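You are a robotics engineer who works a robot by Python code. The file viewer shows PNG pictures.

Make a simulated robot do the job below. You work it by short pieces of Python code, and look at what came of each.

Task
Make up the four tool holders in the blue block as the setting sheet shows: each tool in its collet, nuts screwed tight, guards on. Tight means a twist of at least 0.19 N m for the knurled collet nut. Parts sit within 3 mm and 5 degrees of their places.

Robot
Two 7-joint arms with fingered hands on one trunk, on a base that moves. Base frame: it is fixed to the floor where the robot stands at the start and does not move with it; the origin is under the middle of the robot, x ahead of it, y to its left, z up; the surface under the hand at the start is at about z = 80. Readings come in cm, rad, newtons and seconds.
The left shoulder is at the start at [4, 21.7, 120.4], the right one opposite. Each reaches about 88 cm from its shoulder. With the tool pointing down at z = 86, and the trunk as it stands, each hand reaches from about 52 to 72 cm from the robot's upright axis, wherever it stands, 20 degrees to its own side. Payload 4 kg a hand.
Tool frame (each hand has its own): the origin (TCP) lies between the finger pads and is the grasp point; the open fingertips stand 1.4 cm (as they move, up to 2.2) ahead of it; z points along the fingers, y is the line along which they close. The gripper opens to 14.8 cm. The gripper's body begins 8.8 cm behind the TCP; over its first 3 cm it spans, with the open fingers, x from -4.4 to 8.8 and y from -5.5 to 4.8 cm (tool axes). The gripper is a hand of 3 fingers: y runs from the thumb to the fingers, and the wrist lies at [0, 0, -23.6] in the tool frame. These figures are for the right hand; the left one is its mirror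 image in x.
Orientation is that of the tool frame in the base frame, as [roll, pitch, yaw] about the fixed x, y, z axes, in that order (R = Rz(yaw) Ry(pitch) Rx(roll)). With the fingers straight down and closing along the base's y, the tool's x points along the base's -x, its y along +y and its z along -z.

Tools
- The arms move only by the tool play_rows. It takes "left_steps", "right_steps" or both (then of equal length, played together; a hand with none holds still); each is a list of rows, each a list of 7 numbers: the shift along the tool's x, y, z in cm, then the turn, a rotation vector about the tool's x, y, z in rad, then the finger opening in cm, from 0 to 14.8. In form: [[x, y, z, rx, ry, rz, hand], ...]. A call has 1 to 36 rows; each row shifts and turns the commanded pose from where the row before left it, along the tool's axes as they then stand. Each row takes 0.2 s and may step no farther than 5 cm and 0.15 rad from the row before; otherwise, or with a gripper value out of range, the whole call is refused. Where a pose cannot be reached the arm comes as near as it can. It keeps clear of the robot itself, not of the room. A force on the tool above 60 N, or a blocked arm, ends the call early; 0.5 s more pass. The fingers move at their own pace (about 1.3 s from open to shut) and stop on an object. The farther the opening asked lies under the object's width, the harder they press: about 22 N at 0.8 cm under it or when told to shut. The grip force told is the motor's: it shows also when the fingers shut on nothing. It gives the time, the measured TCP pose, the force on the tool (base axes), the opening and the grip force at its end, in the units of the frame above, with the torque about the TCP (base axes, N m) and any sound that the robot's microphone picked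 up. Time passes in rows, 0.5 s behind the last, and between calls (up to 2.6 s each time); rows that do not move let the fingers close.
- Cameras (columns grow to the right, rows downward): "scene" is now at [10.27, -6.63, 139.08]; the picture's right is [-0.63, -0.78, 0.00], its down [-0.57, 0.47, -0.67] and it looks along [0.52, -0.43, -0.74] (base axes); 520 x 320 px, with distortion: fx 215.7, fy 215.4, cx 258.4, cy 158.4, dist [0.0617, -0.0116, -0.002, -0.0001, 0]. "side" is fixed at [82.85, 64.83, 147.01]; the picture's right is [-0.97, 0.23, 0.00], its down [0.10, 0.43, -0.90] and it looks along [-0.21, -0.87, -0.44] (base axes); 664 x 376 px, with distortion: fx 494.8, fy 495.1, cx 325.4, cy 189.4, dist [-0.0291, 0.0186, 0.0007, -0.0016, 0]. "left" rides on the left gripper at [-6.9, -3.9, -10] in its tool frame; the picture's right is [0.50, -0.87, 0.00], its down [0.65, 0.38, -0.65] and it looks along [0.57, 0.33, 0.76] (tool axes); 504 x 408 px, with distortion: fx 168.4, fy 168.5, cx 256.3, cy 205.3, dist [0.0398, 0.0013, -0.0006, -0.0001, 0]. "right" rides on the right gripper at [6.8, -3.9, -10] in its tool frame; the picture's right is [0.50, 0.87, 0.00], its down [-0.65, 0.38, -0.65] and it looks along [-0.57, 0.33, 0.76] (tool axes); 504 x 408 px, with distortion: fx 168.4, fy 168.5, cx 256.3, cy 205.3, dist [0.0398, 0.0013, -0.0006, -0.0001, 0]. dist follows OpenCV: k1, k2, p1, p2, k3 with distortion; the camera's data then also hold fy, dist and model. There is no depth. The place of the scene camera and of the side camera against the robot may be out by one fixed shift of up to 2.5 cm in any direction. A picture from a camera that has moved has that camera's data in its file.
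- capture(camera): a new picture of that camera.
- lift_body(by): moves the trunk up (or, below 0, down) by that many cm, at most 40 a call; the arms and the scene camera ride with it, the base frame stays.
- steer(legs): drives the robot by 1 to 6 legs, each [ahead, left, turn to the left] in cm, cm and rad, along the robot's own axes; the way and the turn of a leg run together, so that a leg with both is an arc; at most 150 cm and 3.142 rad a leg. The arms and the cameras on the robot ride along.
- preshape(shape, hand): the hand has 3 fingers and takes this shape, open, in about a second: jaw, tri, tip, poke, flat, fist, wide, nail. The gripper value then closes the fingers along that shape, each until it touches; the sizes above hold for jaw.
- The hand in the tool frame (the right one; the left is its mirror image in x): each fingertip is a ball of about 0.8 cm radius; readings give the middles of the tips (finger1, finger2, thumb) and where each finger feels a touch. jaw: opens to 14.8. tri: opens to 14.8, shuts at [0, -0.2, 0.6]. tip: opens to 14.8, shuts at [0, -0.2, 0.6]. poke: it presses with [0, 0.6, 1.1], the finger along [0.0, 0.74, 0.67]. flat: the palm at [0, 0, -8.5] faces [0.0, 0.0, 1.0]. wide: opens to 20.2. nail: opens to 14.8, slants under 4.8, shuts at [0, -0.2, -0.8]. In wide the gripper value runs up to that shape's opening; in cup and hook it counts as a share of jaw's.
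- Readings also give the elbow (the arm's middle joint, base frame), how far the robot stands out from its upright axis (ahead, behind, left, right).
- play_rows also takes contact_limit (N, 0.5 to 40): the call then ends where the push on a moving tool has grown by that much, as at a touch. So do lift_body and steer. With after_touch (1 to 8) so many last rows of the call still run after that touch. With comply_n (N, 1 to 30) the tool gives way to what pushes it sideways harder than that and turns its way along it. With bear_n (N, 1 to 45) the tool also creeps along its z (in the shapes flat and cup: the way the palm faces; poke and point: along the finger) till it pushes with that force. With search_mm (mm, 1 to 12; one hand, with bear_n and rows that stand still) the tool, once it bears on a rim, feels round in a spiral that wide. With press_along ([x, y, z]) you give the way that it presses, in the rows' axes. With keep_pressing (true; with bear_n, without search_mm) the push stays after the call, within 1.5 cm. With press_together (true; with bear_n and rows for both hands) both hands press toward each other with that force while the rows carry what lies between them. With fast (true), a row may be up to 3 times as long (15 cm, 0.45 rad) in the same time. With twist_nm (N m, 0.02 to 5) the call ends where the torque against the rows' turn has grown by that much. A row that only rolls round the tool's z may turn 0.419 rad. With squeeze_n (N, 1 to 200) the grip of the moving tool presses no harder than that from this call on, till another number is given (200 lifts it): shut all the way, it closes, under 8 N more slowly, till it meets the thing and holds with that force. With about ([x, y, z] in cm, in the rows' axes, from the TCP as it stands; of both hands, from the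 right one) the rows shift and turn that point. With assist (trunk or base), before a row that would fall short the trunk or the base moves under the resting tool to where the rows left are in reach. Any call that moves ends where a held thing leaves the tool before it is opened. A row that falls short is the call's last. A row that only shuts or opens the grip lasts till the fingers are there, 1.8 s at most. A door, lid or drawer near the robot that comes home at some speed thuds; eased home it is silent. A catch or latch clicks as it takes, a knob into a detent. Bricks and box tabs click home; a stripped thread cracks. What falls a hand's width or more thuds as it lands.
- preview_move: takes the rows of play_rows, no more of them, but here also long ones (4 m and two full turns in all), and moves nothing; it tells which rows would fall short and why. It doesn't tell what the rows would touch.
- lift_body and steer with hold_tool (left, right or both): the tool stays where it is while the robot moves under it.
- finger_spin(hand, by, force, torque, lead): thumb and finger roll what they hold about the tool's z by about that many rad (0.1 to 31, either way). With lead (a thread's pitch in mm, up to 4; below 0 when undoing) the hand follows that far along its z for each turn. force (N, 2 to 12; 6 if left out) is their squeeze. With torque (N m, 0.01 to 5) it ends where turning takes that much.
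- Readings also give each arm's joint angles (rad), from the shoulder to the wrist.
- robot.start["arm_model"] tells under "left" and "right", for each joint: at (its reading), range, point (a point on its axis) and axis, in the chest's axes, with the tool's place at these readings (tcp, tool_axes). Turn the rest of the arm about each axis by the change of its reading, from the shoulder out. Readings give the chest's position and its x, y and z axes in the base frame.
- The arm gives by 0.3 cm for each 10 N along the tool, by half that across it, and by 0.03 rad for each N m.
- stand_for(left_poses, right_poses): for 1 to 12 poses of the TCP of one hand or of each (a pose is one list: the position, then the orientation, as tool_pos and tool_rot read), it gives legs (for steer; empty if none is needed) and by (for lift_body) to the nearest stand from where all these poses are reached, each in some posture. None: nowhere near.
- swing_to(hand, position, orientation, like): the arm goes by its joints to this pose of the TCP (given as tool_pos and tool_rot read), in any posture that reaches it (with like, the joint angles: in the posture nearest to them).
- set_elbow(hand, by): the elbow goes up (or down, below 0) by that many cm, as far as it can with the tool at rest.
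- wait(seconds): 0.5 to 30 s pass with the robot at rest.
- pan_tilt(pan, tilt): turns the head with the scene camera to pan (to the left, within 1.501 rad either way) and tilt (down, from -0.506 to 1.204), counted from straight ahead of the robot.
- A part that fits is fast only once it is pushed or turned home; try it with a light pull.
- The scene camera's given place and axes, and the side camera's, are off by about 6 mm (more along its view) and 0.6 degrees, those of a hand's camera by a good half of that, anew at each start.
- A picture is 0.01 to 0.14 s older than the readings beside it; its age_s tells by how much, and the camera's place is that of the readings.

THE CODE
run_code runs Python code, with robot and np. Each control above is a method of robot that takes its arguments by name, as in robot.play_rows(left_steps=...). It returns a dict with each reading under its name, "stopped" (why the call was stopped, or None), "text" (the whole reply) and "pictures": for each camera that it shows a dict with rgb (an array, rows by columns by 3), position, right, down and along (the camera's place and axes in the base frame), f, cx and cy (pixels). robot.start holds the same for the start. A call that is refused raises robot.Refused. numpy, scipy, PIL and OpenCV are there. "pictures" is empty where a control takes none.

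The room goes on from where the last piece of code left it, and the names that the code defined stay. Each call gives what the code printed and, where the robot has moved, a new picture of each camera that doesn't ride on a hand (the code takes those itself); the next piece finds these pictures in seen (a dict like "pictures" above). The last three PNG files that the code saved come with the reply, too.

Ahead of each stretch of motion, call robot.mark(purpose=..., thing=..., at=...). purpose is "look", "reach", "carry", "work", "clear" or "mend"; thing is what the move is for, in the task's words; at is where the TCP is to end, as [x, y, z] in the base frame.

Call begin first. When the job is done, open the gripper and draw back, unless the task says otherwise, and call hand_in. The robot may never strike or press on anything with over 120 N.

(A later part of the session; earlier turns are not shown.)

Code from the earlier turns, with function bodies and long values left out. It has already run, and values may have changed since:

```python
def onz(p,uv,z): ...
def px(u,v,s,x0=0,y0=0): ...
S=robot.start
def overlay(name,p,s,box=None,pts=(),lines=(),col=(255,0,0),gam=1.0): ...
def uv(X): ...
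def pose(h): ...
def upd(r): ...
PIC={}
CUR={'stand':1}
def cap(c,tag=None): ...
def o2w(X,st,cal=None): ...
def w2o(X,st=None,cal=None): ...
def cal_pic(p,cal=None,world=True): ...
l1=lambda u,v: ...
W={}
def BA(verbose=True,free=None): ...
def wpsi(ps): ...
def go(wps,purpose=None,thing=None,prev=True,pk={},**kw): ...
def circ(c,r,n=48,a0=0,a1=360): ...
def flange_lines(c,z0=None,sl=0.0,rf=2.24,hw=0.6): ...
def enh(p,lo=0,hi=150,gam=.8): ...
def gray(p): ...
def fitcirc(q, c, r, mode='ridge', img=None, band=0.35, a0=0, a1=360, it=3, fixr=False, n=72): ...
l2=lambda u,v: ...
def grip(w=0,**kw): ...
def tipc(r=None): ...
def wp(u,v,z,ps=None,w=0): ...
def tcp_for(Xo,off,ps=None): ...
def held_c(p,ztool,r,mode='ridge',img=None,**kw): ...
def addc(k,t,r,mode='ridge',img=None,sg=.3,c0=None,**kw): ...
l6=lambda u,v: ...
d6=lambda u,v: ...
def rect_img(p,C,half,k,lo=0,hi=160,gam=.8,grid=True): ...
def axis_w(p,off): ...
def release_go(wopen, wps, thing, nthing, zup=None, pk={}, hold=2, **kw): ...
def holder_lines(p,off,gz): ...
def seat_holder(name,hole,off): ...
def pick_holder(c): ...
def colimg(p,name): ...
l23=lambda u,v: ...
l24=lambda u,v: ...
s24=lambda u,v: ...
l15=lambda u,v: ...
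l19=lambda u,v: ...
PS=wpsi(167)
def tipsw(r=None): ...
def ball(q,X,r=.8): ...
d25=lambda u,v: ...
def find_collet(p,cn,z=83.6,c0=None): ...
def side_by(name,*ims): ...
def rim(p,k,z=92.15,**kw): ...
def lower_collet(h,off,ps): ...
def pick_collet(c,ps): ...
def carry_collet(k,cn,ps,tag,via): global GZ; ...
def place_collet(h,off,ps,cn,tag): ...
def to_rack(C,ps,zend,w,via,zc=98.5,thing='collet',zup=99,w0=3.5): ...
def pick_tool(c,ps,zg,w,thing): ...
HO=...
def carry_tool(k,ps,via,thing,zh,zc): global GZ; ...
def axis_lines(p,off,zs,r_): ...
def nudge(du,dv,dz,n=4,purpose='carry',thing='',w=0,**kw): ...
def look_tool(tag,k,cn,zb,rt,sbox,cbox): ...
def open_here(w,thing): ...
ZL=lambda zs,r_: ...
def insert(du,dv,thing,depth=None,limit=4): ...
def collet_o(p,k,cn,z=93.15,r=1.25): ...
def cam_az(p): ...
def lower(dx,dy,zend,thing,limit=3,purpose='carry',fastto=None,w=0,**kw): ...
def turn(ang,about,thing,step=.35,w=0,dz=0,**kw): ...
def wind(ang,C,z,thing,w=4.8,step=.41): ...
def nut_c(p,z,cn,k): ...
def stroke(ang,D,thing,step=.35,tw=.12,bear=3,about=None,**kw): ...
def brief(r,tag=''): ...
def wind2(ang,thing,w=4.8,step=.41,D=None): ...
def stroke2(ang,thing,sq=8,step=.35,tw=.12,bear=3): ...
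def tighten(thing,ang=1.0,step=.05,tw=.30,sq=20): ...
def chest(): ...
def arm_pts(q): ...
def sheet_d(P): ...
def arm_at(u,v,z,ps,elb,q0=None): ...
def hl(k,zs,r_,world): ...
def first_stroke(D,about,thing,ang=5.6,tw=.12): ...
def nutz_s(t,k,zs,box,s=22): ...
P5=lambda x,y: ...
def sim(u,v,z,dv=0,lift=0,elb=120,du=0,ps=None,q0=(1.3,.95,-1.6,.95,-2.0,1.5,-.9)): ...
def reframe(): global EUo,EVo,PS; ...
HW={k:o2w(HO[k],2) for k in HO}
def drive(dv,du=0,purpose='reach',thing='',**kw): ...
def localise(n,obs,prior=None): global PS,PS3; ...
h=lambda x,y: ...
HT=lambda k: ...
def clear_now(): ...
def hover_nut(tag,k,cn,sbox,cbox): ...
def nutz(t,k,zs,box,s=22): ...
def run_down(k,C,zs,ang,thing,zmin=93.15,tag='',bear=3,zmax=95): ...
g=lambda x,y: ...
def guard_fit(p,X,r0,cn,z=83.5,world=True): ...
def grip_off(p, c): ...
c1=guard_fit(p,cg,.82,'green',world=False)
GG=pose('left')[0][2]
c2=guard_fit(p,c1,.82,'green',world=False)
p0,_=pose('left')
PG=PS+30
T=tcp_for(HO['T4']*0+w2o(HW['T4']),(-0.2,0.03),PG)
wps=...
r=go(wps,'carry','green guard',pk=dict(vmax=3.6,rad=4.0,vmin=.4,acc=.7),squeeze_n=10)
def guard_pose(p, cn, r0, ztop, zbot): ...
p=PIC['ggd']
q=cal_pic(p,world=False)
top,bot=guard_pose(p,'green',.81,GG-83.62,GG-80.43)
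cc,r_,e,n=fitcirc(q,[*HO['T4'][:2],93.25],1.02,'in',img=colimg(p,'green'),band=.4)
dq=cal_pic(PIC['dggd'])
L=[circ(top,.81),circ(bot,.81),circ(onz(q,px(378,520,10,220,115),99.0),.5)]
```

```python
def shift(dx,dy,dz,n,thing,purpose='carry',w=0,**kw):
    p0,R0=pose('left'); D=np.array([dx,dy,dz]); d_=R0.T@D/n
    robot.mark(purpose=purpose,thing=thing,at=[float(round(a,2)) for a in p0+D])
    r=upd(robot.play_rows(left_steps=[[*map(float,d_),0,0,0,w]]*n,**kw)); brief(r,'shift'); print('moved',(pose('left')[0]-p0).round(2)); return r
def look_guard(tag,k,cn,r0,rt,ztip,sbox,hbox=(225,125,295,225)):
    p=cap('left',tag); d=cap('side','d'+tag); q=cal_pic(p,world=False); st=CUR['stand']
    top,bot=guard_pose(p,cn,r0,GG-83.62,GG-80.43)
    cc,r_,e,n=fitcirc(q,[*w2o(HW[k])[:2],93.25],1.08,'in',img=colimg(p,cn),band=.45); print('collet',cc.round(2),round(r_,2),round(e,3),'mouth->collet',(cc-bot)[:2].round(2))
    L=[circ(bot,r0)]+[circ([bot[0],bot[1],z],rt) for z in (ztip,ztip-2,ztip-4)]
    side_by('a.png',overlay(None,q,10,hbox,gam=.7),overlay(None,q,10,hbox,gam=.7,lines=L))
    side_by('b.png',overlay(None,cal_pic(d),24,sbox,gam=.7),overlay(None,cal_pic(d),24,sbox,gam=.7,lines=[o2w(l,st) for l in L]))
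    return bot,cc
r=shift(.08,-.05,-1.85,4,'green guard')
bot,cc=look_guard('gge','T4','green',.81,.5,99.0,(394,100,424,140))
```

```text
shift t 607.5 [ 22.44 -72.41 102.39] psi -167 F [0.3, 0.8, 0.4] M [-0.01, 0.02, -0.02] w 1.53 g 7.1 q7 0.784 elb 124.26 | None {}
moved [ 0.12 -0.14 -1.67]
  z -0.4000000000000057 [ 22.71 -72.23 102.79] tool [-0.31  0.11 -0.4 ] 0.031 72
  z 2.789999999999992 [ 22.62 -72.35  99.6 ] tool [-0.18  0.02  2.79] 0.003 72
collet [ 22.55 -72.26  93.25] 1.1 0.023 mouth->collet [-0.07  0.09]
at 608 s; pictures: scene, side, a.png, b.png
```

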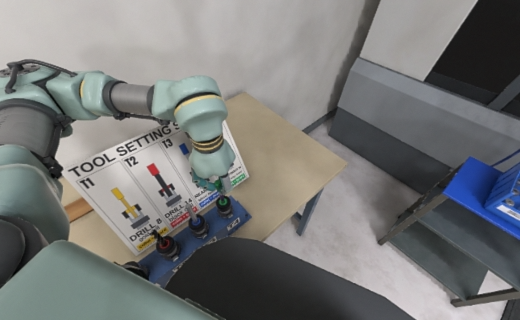

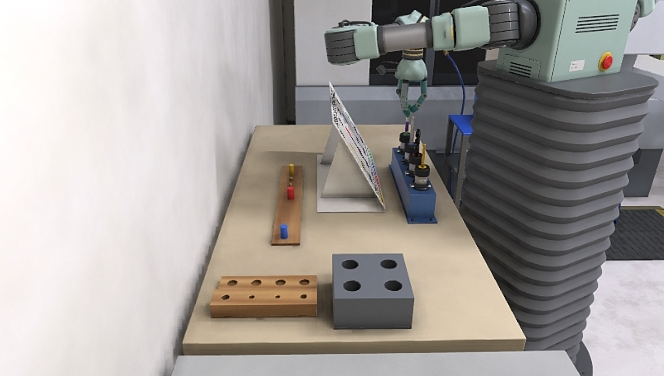

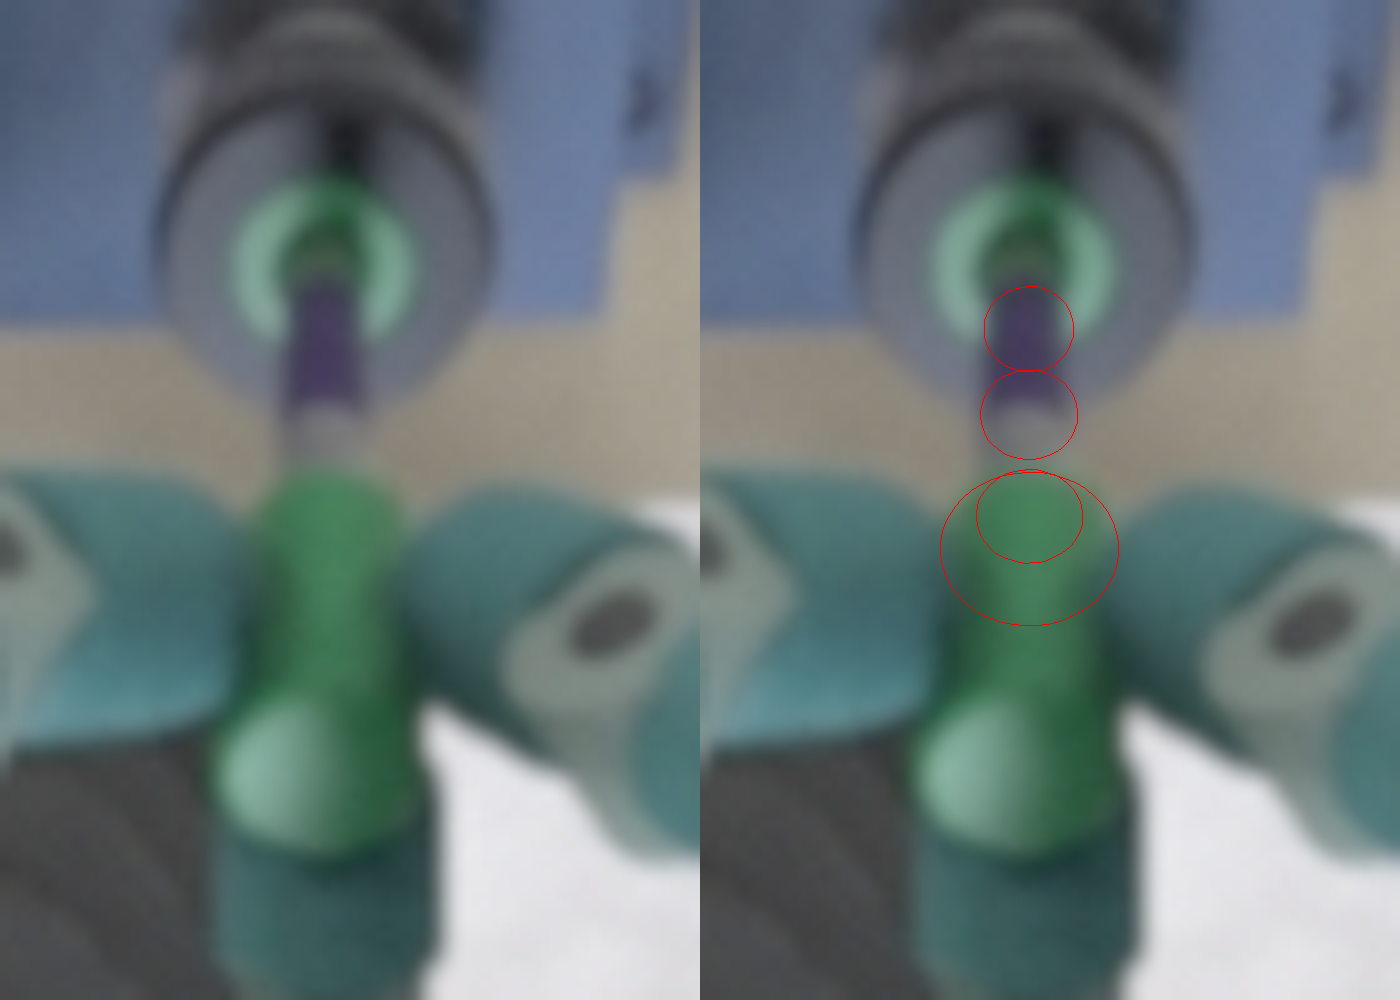

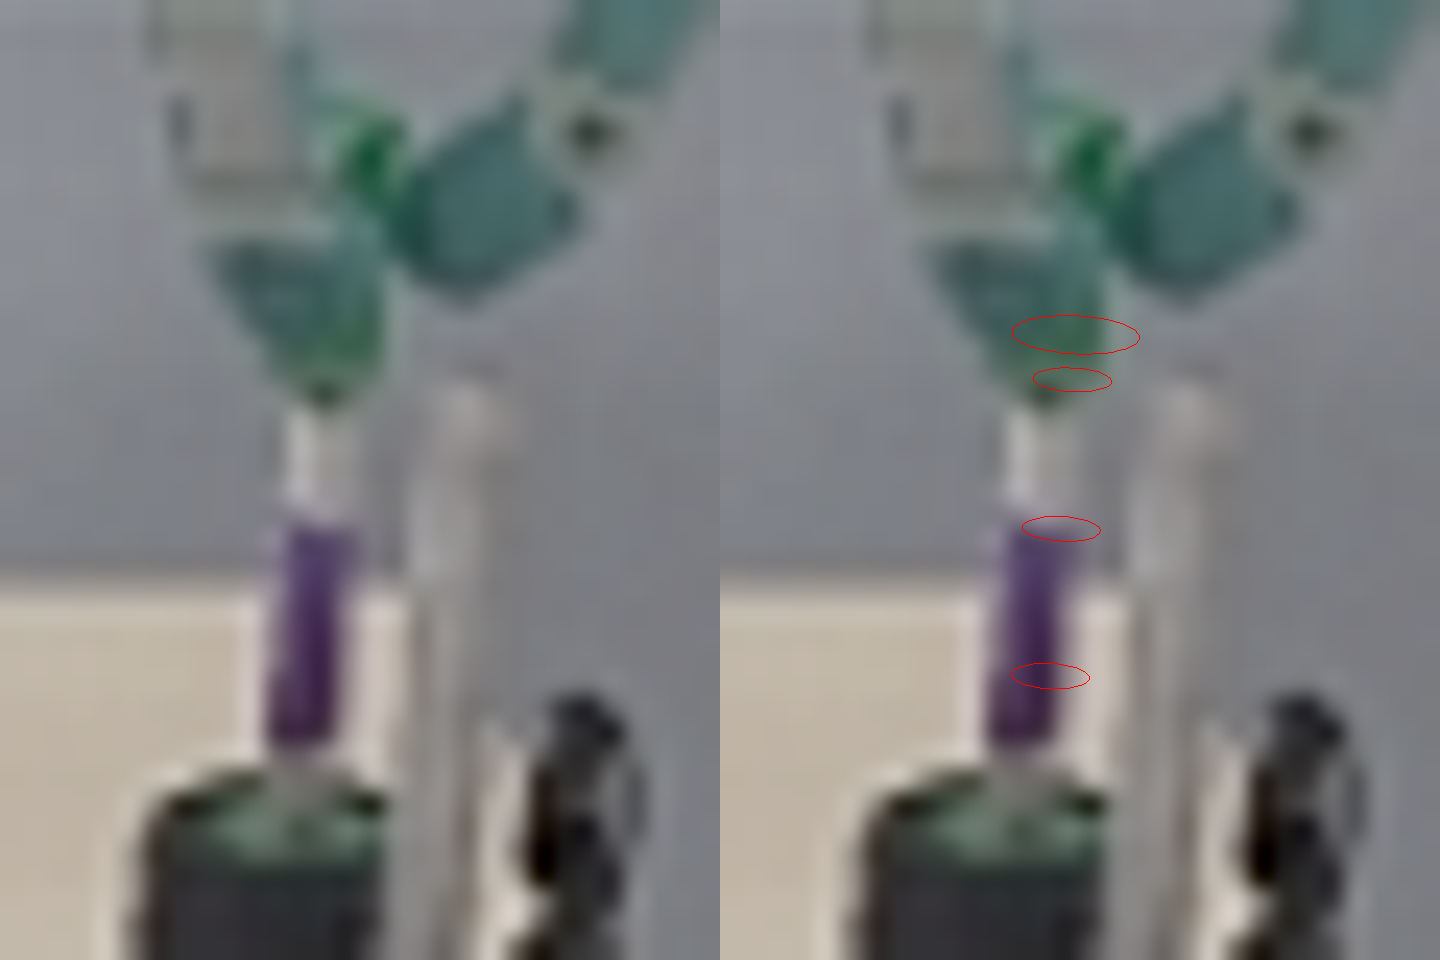

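```python
def push_guard(dx,dy,zend,thing,limit=4,step=.25):
    p0,R0=pose('left'); dz=p0[2]-zend; n=int(np.ceil((dz-.05)/step))
    rows=[[*map(float,R0.T@np.array([dx,dy,-.05])),0,0,0,0]]+[[*map(float,R0.T@np.array([0,0,-(dz-.05)/n])),0,0,0,0]]*n
    robot.mark(purpose='carry',thing=thing,at=[float(round(x,2)) for x in (p0[0]+dx,p0[1]+dy,zend+.4)])
    r=upd(robot.play_rows(left_steps=rows,contact_limit=limit)); print(len(rows),'rows'); brief(r,'push'); print('mouth at',round(pose('left')[0][2]-(GG-80.43),2),{k:v for k,v in r.items() if k not in S and 'joints' not in k and 'stopped' not in k}); return r
r=push_guard(-.07,.09,98.3,'green guard')
p=cap('left','ggf'); d=cap('side','dggf')
side_by('a.png',overlay(None,cal_pic(PIC['gge']),10,(225,125,295,225),gam=.7),overlay(None,cal_pic(p),10,(225,125,295,225),gam=.7))
side_by('b.png',overlay(None,cal_pic(d),24,(394,105,424,145),gam=.7))
```

```text
18 rows
push t 611.6 [ 22.52 -72.25  98.76] psi -167 F [0.2, 0.8, 0.8] M [0.0, -0.01, 0.0] w 1.54 g 9.1 q7 0.805 elb 122.58 | stopped in row 18 (left hand): the force on the tool changed by as much as was asked; the commanded pose now lies on the row's line, as far along as the tool got {}
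mouth at 95.97 {'left_touch': [[-0.85, 0.44, 0.49], [0.56, 0.28, 0.47], [-0.13, -0.79, 0.53]]}
at 612 s; pictures: scene, side, a.png, b.png
```

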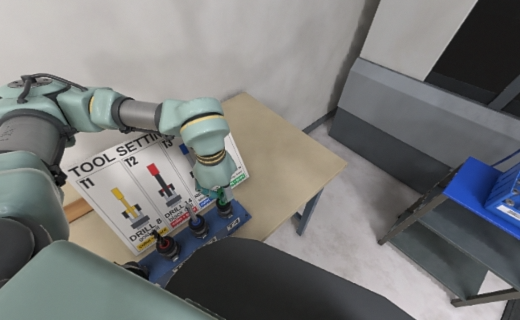

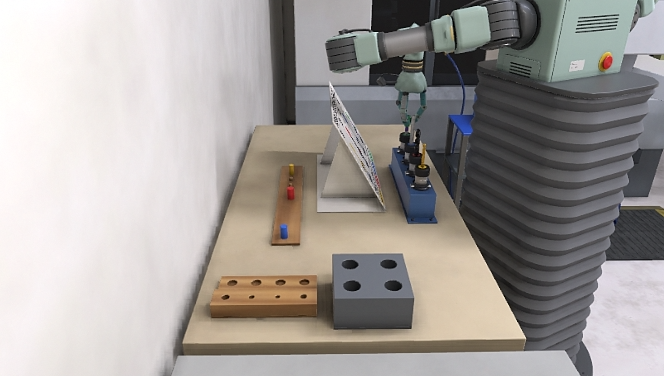

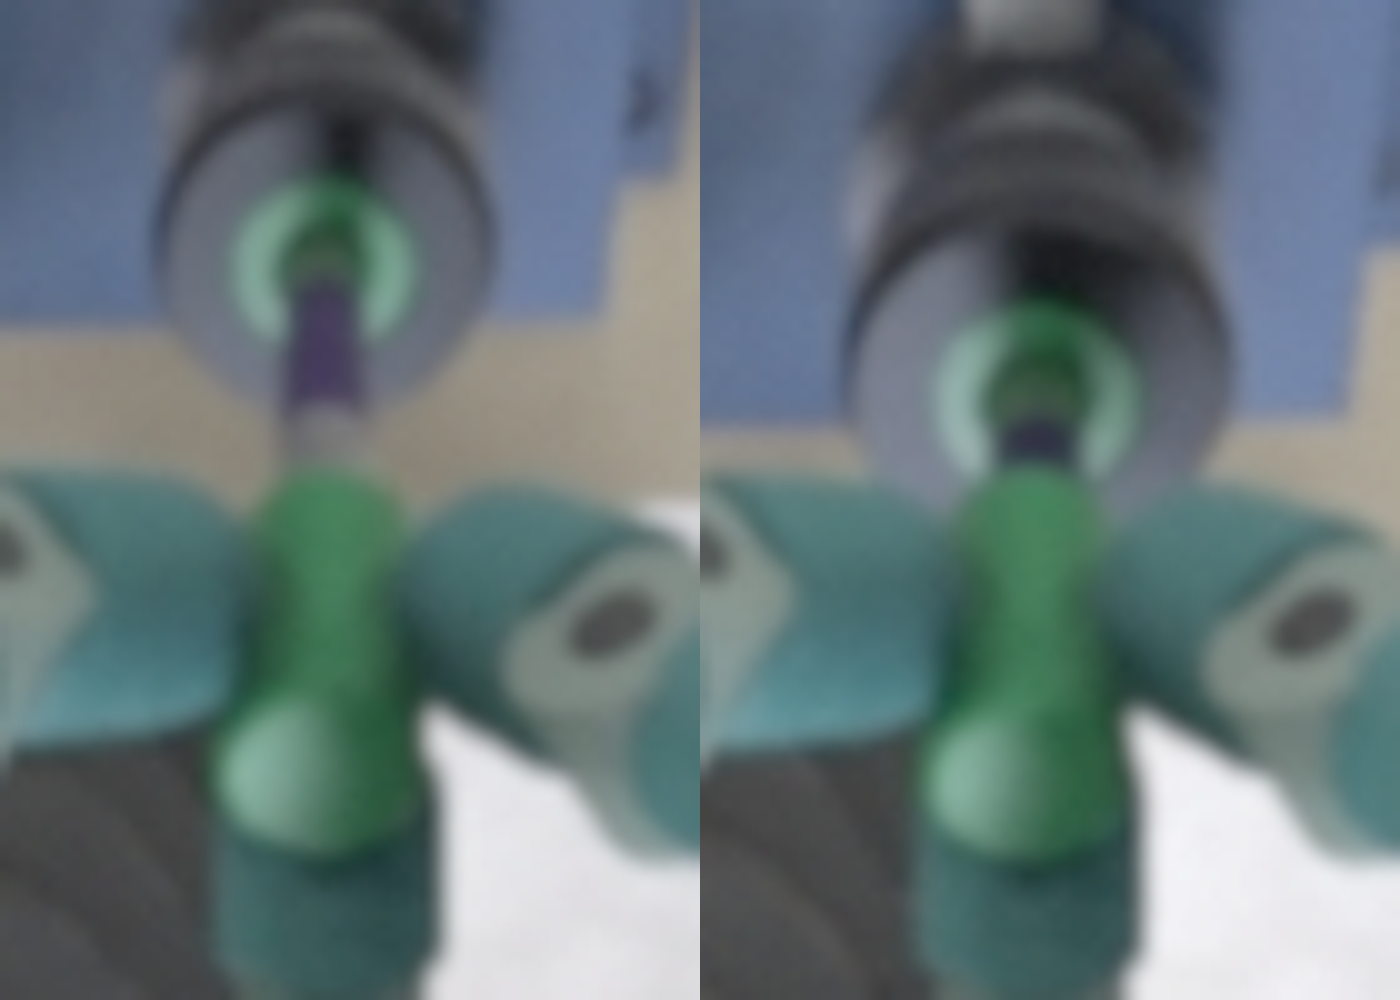

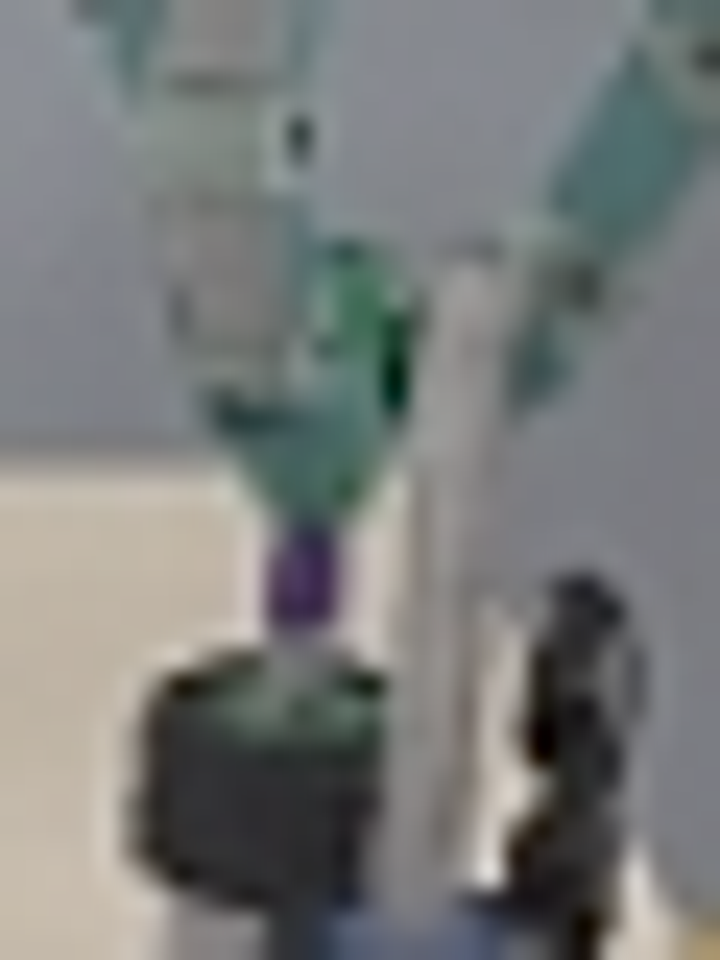

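```python
p0,_=pose('left'); robot.mark(purpose='work',thing='green guard',at=[float(round(x,2)) for x in p0-[0,0,.1]])
r=upd(robot.play_rows(left_steps=[[0,0,0,0,0,0,0]]*5,bear_n=7)); brief(r,'press'); print(r.get('left_mean force'),{k:v for k,v in r.items() if k not in S and 'joints' not in k})
pa=cap('left','ggg'); z1=pose('left')[0][2]
robot.mark(purpose='work',thing='green guard',at=[float(round(x,2)) for x in p0+[0,0,.2]])
r=upd(robot.play_rows(left_steps=[[0,0,-.13,0,0,0,0]]*4+[[0,0,0,0,0,0,0]]*2)); brief(r,'pull'); print(r.get('left_mean force'),'rose',pose('left')[0][2]-z1)
p=cap('left','ggh')
side_by('a.png',*[overlay(None,cal_pic(PIC[t]),9,(225,125,295,225),gam=.7) for t in ('ggf','ggg','ggh')])
```

```text
press t 612.8 [ 22.4  -72.28  98.54] psi -167 F [0.4, 0.4, 6.8] M [0.0, -0.01, -0.01] w 1.57 g 10.3 q7 0.805 elb 122.13 | None {}
[-0.24, 0.15, 4.54] {'left_mean force': [-0.24, 0.15, 4.54], 'left_touch': [[-0.82, 0.45, 0.53], [0.45, 0.32, 0.45], [-0.09, -0.78, 0.48]], 'right_mean force': [0.07, 0.0, -0.19]}
pull t 614.1 [ 22.36 -72.08  98.95] psi -167 F [0.2, 1.2, 0.4] M [0.02, 0.0, 0.01] w 1.53 g 7.1 q7 0.806 elb 122.38 | None {}
[-0.21, 0.06, -0.11] rose 0.4099999999999966
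at 614 s; pictures: scene, side, a.png
```

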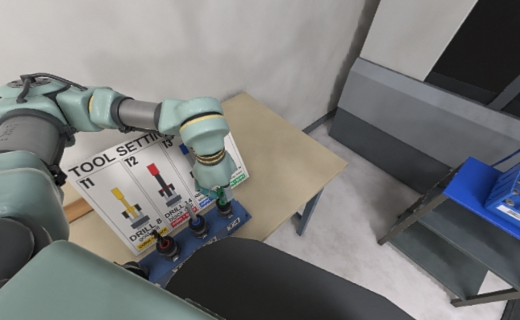

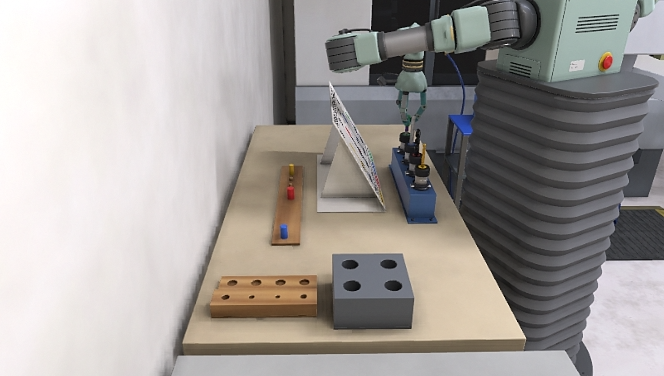

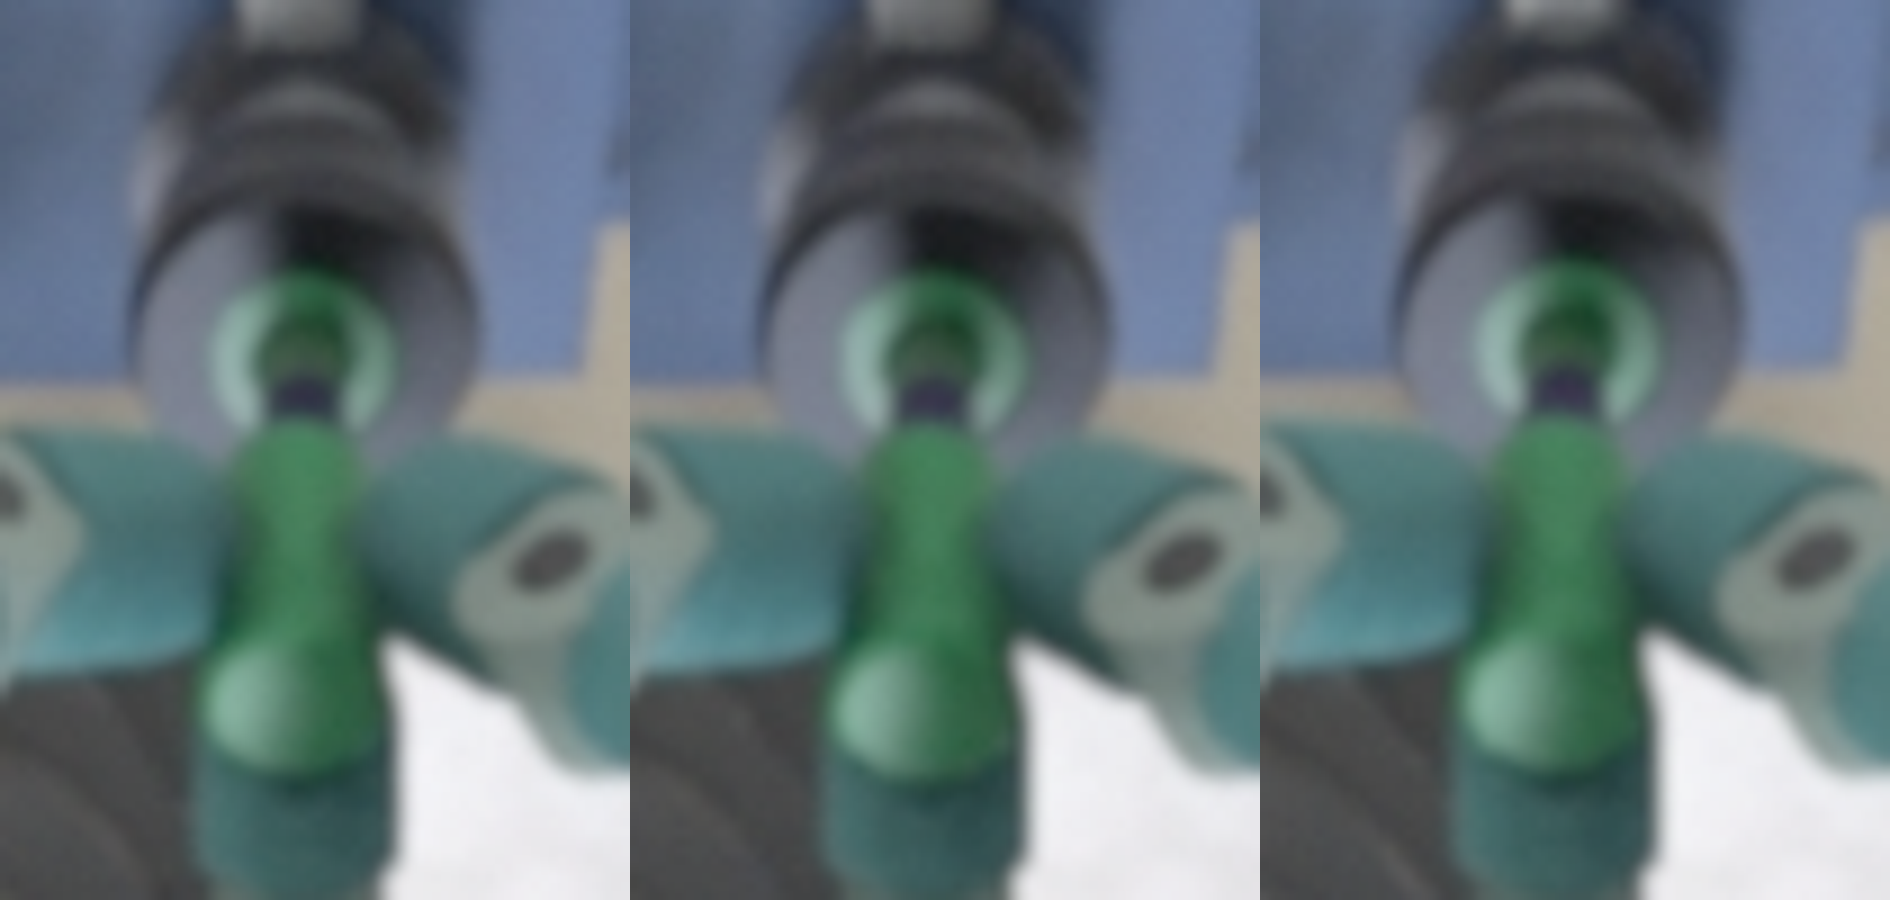

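```python
def still(n=3,**kw):
    r=upd(robot.play_rows(left_steps=[[0,0,0,0,0,0,0]]*n,**kw)); return r
p0,_=pose('left'); robot.mark(purpose='work',thing='green guard',at=[float(round(x,2)) for x in p0-[0,0,.4]])
r=upd(robot.play_rows(left_steps=[[0,0,.1,0,0,0,0]]*2+[[0,0,0,0,0,0,0]]*7,bear_n=15,squeeze_n=16)); brief(r,'press'); print(r.get('left_mean force'),[l for l in r['text'].split('\n') if 'sound' in l or 'click' in l or 'heard' in l])
pa=cap('left','ggi'); da=cap('side','dggi'); z1=pose('left')[0][2]
robot.mark(purpose='work',thing='green guard',at=[float(round(x,2)) for x in p0-[0,0,.1]])
r=upd(robot.play_rows(left_steps=[[0,0,-.13,0,0,0,0]]*3+[[0,0,0,0,0,0,0]]*2)); brief(r,'ease'); print(r.get('left_mean force'),'rose',pose('left')[0][2]-z1)
p=cap('left','ggj')
side_by('a.png',*[overlay(None,cal_pic(PIC[t]),9,(225,125,295,225),gam=.7) for t in ('ggg','ggi','ggj')])
```

```text
press t 616.6 [ 22.29 -72.17  98.48] psi -167 F [1.2, -0.2, 15.4] M [0.03, -0.01, -0.01] w 1.62 g 15.9 q7 0.805 elb 122.15 | None {}
[0.31, -0.19, 15.13] []
ease t 618.2 [ 22.42 -72.35  98.45] psi -167 F [0.1, 0.5, 5.7] M [-0.01, -0.01, 0.01] w 1.56 g 16.2 q7 0.805 elb 122.15 | None {}
[-0.1, -0.03, 6.8] rose -0.030000000000001137
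at 618 s; pictures: scene, side, a.png
```

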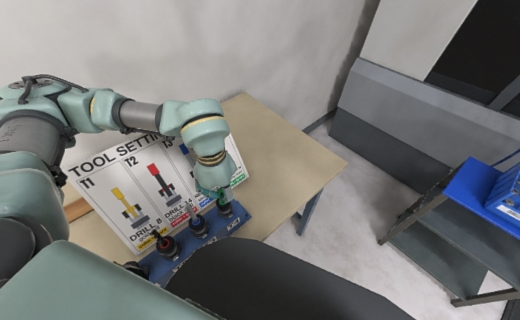

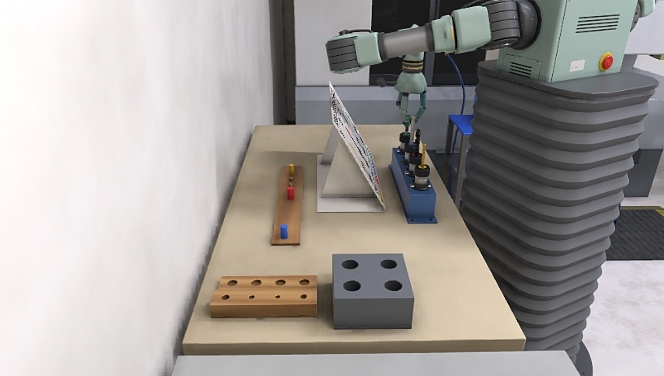

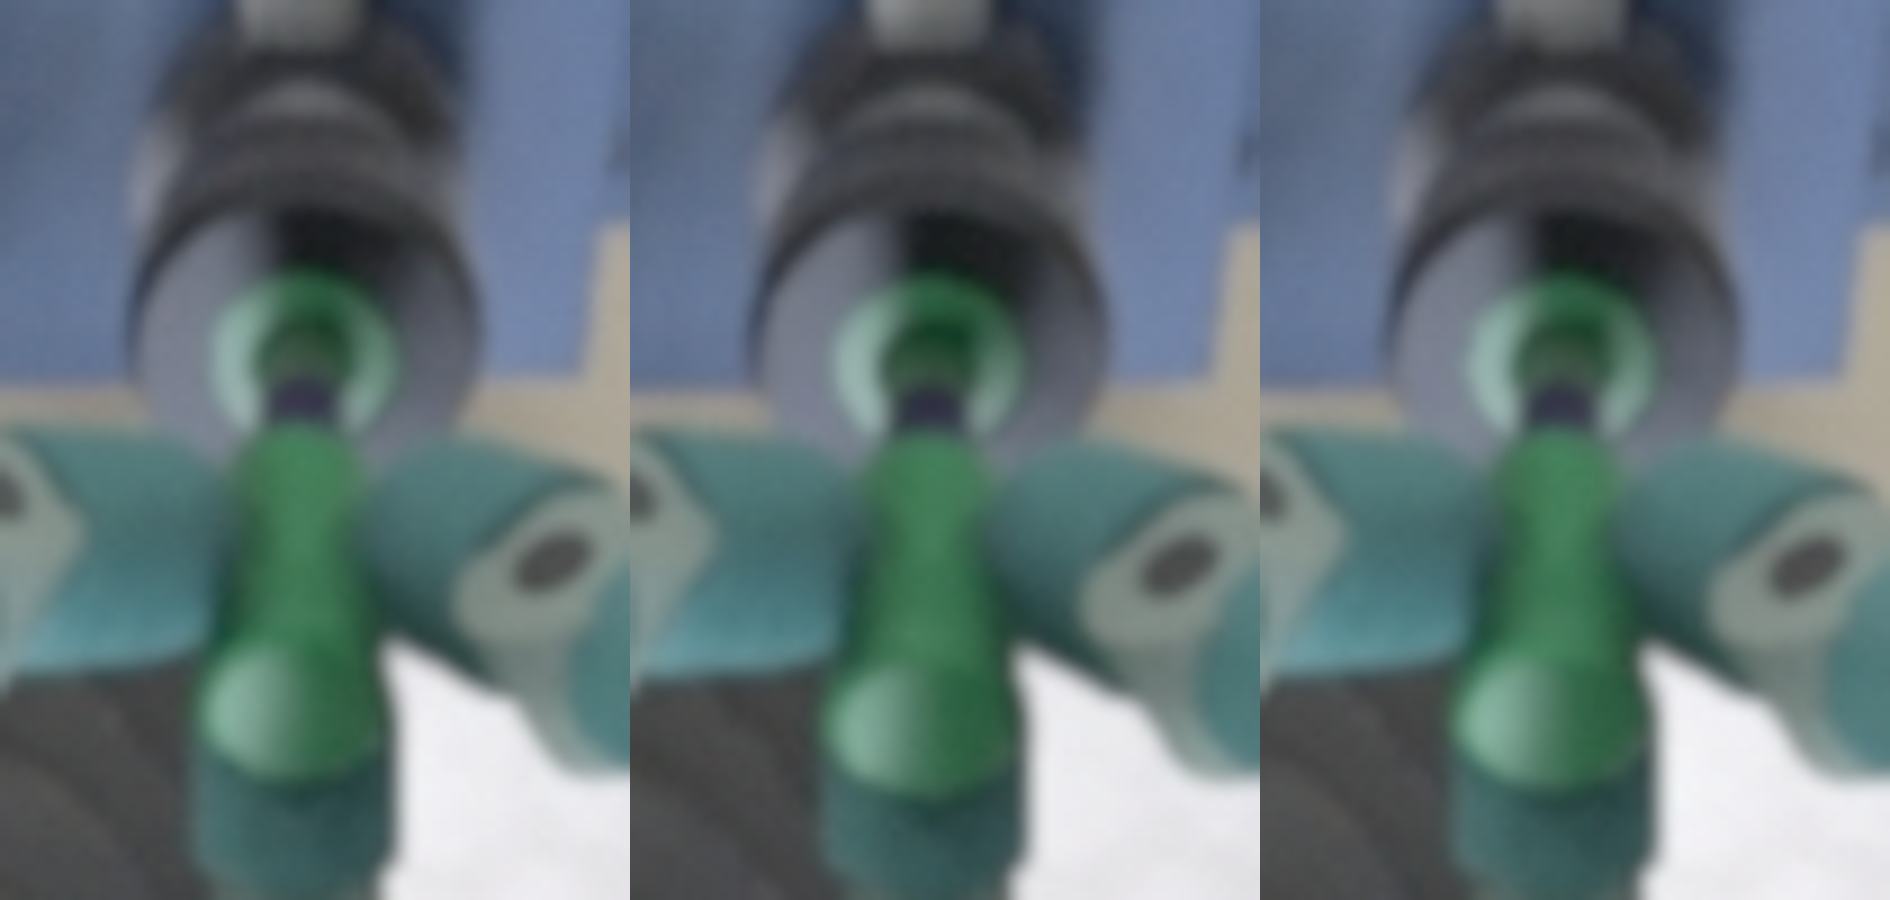

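```python
z1=pose('left')[0][2]
for dz,n in ((.3,2),(.08,1),(.08,1)):
    r=upd(robot.play_rows(left_steps=[[0,0,-dz/n,0,0,0,0]]*n+[[0,0,0,0,0,0,0]]*3)); print(dz,r['left_tool_pos'],r.get('left_mean force'),r['left_ft_force'])
    if r['left_mean force'][2]<-1.2: break
p=cap('left','ggk')
side_by('a.png',*[overlay(None,cal_pic(PIC[t]),9,(225,125,295,225),gam=.7) for t in ('ggj','ggk')])
```

```text
0.3 [22.37, -72.27, 98.57] [0.06, -0.21, 1.9] [-0.5, 0.1, 1.3]
0.08 [22.38, -72.21, 98.55] [-0.25, -0.24, -0.06] [0.6, -0.5, 1.4]
0.08 [22.45, -72.34, 98.77] [-0.27, -0.11, -0.08] [0.6, -0.5, 0.5]
at 623 s; pictures: scene, side, a.png
```

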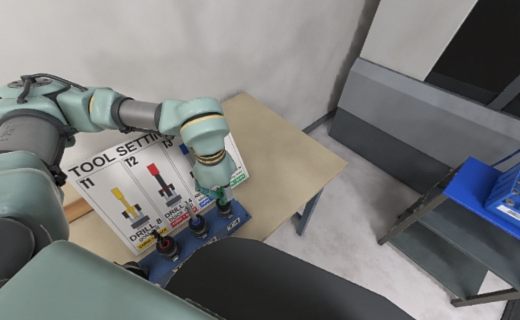

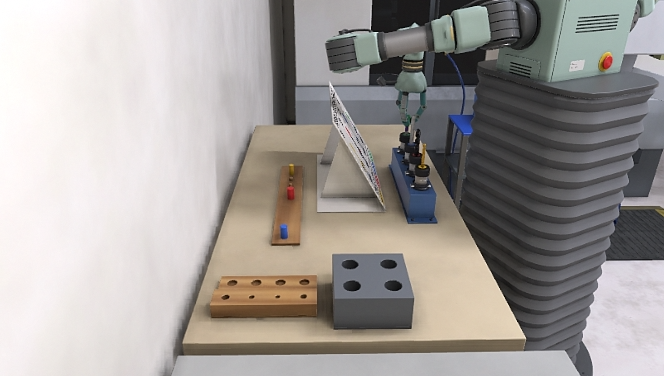

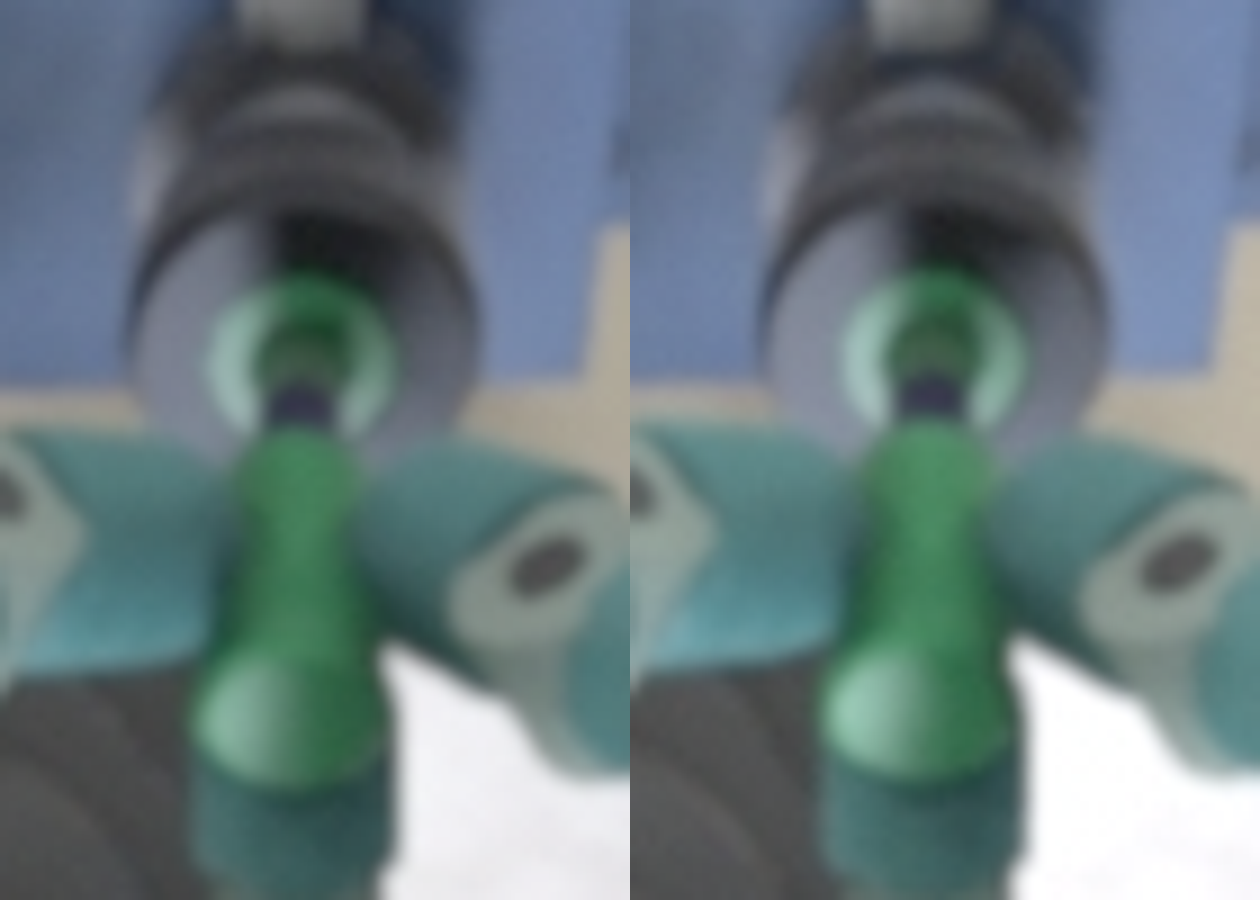

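```python
open_here(2.9,'green guard')
PIC['dggl']=cap('side'); PIC['ggl']=cap('left')
p0,R0=pose('left'); g_=uv(W['gyellow'])
wps=[(p0[0],p0[1],105,PG-3,2.9),wp(27,-63.8,112.5,PS+14,2.9),wp(47.7,-62.8,112,PS,2.9),wp(g_[0],g_[1],100,PS,2.9),wp(g_[0],g_[1],87.3,PS,2.9)]
r=go(wps,'reach','yellow guard',pk=dict(vmax=3.8,rad=4,w0=2.9,vmin=.6,acc=.9))
if r:
    clear_now(); p=cap('left','gya'); d=cap('side','dgya')
    cg=guard_fit(p,w2o(W['gyellow']),.72,'yellow',z=83.62,world=False); q=cal_pic(p,world=False); print(uv(o2w(cg,4)))
    Ls=[circ(cg,.72),circ(cg-[0,0,3.19],.72)]
    side_by('a.png',overlay(None,q,2,None,gam=.8),overlay(None,q,9,(215,125,305,215),gam=.7,lines=Ls))
    side_by('b.png',overlay(None,cal_pic(d),16,(392,105,440,165),gam=.8))
```

```text
open [22.44, -72.32, 98.75] 2.9 [0.1, 0.6, 0.0]
22 rows
t 629.5 stopped: None
left pos [57.91, -80.43, 87.27] psi 164.1 tilt [-0.35 -0.17] F [0.5, 0.0, 0.2] M [0.04, 0.02, -0.03] w 2.84 g 0.0
   q [1.084, 1.091, -1.433, 1.037, -2.011, 1.415, -0.934] elbow [48.54, -55.34, 121.13] tips [[-1.94, 1.02, 0.62], [1.96, 1.08, 0.63], [0.02, -2.18, 0.61]]
   left joints allow a turn about the tool's z of : [2.094, -4.014]
elbow [ 31.8 -41.1 121. ] d elbow 15.4 fore 11.3 chest z 129.82
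yellow free [ 58.02 -80.2   83.62] r 0.76 e 0.001 fixed [ 57.99 -80.17  83.62] 72
[ 47.222 -62.244  83.62 ]
at 630 s; pictures: scene, side, a.png, b.png
```

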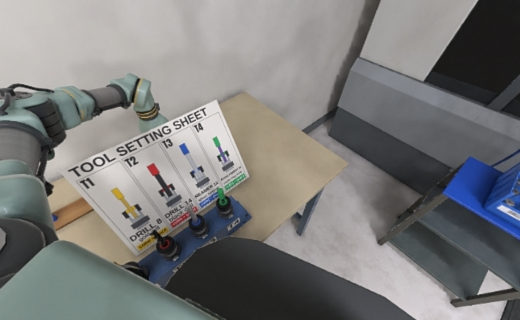

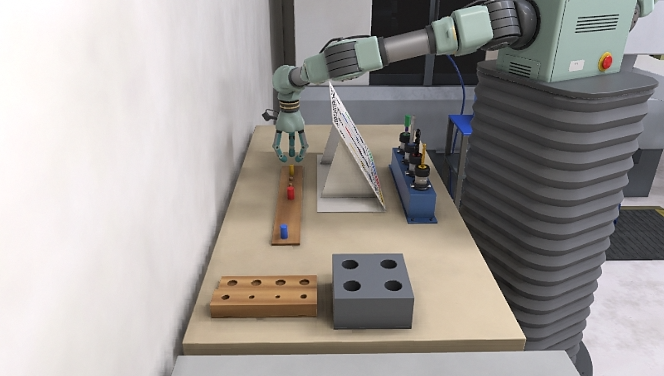

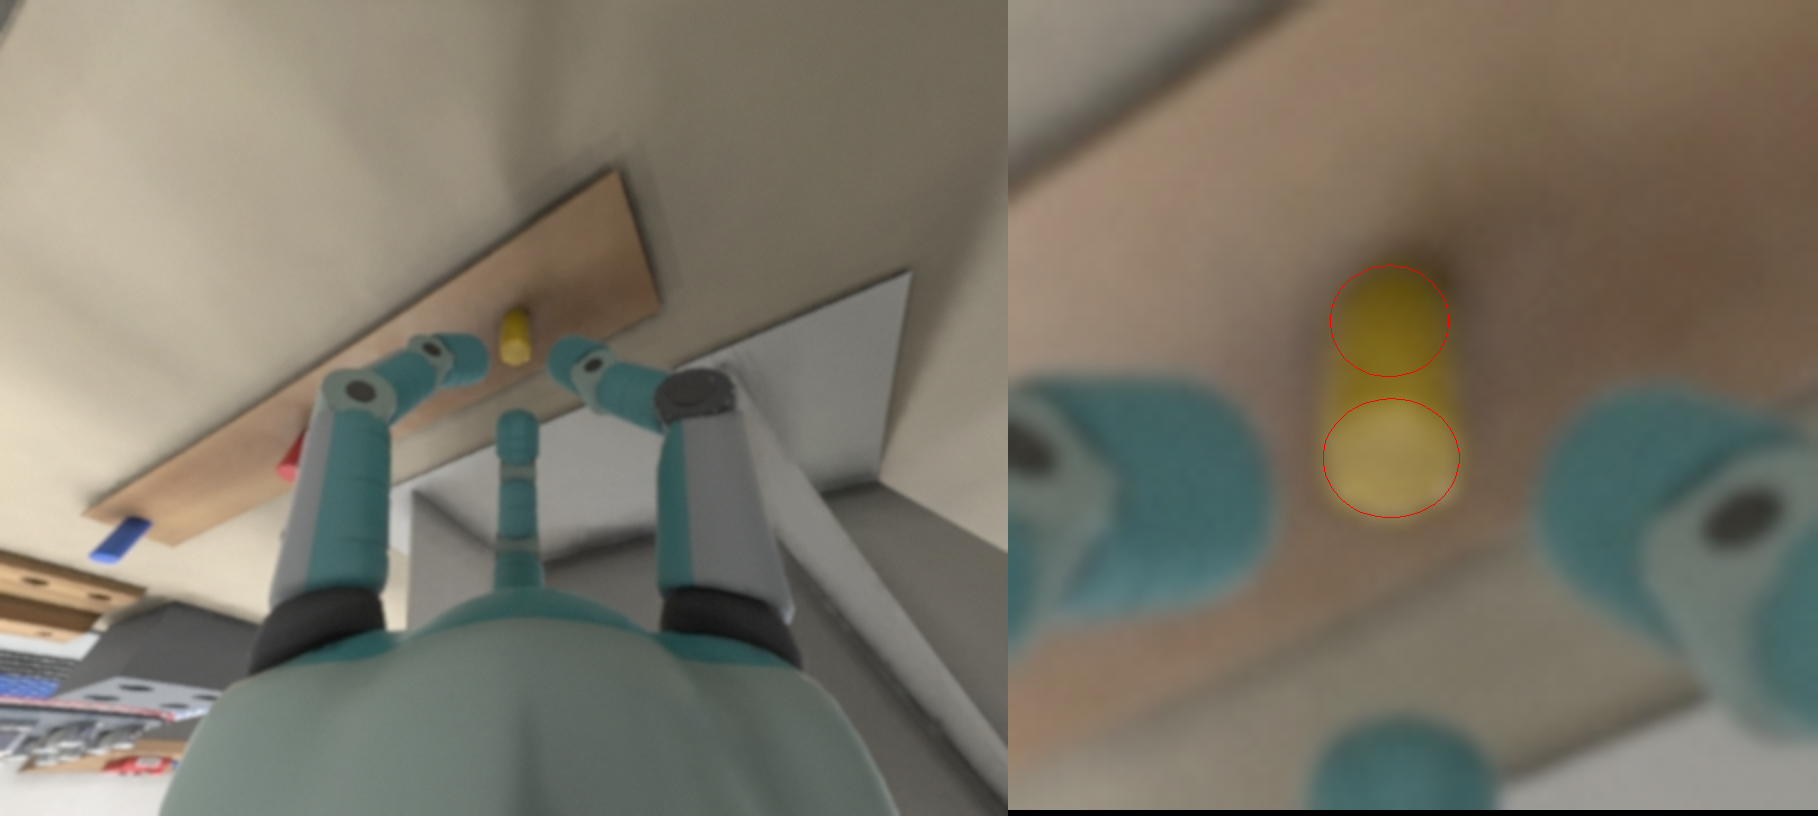

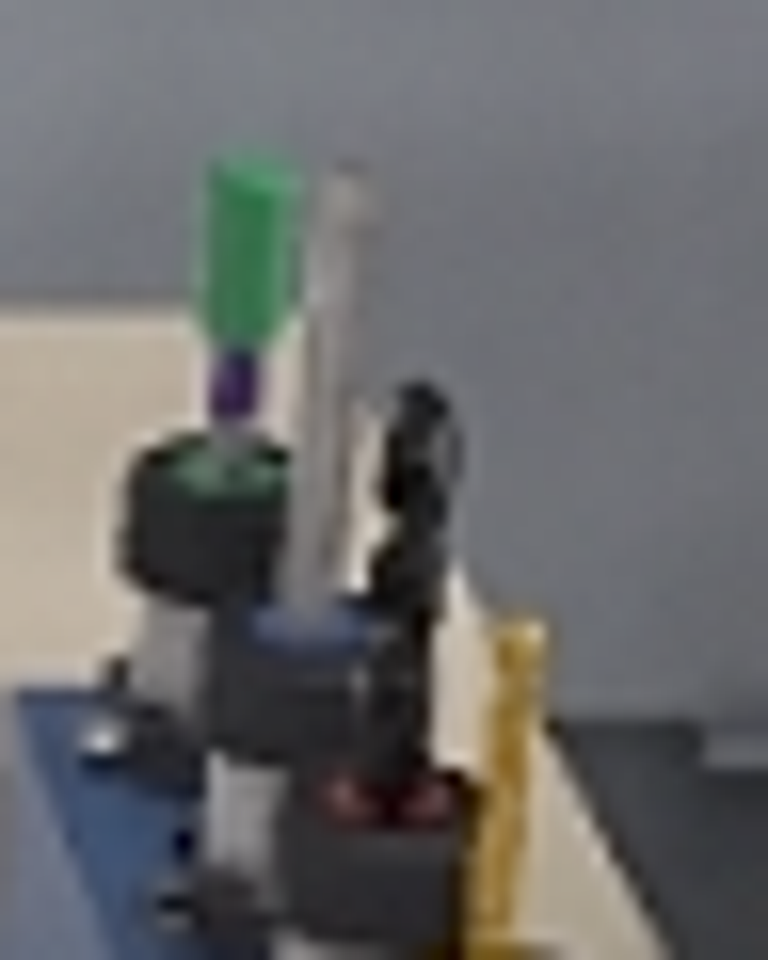

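```python
def take_guard(cg,cn,r0,tag,ps=None,w=2.6,off=(-.13,.02)):
    global GG
    ps=PS if ps is None else ps; T=tcp_for(cg,off,ps)
    r=go([(T[0],T[1],85.6,ps,w+.15),(T[0],T[1],83.1,ps,w)],'reach',cn+' guard',pk=dict(vmax=.9,vmin=.35,acc=.3,rad=.6,w0=w+.3))
    clear_now(); p=cap('left',tag+'b'); c1=guard_fit(p,cg,r0,cn,z=83.62,world=False); o=grip_off(p,c1); print('in tool',o.round(2))
    e=o[:2]-np.array(off)
    if r['stopped']: return r
    if np.linalg.norm(e)>.2:
        D=p['tR']@np.array([e[0],e[1],0])*.8; r=shift(D[0],D[1],0,1,cn+' guard',purpose='reach',w=w-.15)
        p=cap('left',tag+'b'); c1=guard_fit(p,cg,r0,cn,z=83.62,world=False); o=grip_off(p,c1); print('in tool',o.round(2))
    r=grip(0,squeeze_n=7); GG=pose('left')[0][2]; print(tipc())
    p=cap('left',tag+'c'); guard_pose(p,cn,r0,GG-83.62,GG-80.43)
    side_by('a.png',overlay(None,cal_pic(PIC[tag+'b']),9,(215,135,305,245),gam=.7),overlay(None,cal_pic(p),9,(215,135,305,245),gam=.7)); return r
r=take_guard(cg,'yellow',.73,'gy',w=2.55)
```

```text
7 rows
t 631.4 stopped: None
left pos [57.91, -80.06, 83.28] psi 163.6 tilt [-0.03  0.1 ] F [-0.1, 0.3, -0.6] M [0.0, -0.04, -0.01] w 2.61 g 0.0
   q [1.007, 1.028, -1.421, 0.93, -1.976, 1.332, -0.958] elbow [47.34, -56.72, 119.08] tips [[-1.84, 1.05, 0.58], [1.82, 1.07, 0.54], [-0.01, -2.06, 0.6]]
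   left joints allow a turn about the tool's z of : [2.094, -4.014]
elbow [ 31.  -42.5 118.7] d elbow 13.4 fore 8.5 chest z 129.82
yellow free [ 57.79 -80.12  83.62] r 0.70 e 0.018 fixed [ 57.81 -80.14  83.62] 72
in tool [ 0.08 -0.1  -0.34]
shift t 632.1 [ 57.78 -80.12  83.1 ] psi 164 F [0.2, -0.4, 0.7] M [-0.03, 0.01, -0.02] w 2.31 g 0.0 q7 -0.948 elb 118.96 | None {}
moved [-0.13 -0.06 -0.18]
yellow free [ 57.89 -80.17  83.62] r 0.71 e 0.003 fixed [ 57.91 -80.19  83.62] 72
in tool [-0.14 -0.03 -0.52]
t 633.3 stopped: None
left pos [57.79, -80.14, 83.1] psi 163.6 tilt [-0.03  0.1 ] F [-0.8, -0.2, 0.2] M [-0.04, -0.01, -0.02] w 0.76 g 5.0
   q [1.005, 1.03, -1.421, 0.939, -1.977, 1.328, -0.949] elbow [47.56, -56.63, 118.96] tips [[-1.39, 0.71, 0.58], [1.03, 0.61, 0.65], [0.04, -1.18, 0.57]]
   left_mean force : [0.18, -0.01, 0.38]
   left_touch : [[-0.77, 0.51, 0.59], [0.48, 0.24, 0.65], [-0.03, -0.63, 0.6]]
   right_mean force : [-0.09, 0.1, 0.05]
   left joints allow a turn about the tool's z of : [2.094, -4.014]
(array([-0.202,  0.123]), np.float64(1.3250495617553286), np.float64(0.6))
  z -0.5200000000000102 [ 57.82 -79.95  83.62] tool [ 0.03  0.19 -0.52] 0.02 72
  z 2.6699999999999875 [ 57.8  -79.97  80.43] tool [0.04 0.16 2.67] 0.023 72
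at 633 s; pictures: scene, side, a.png
```

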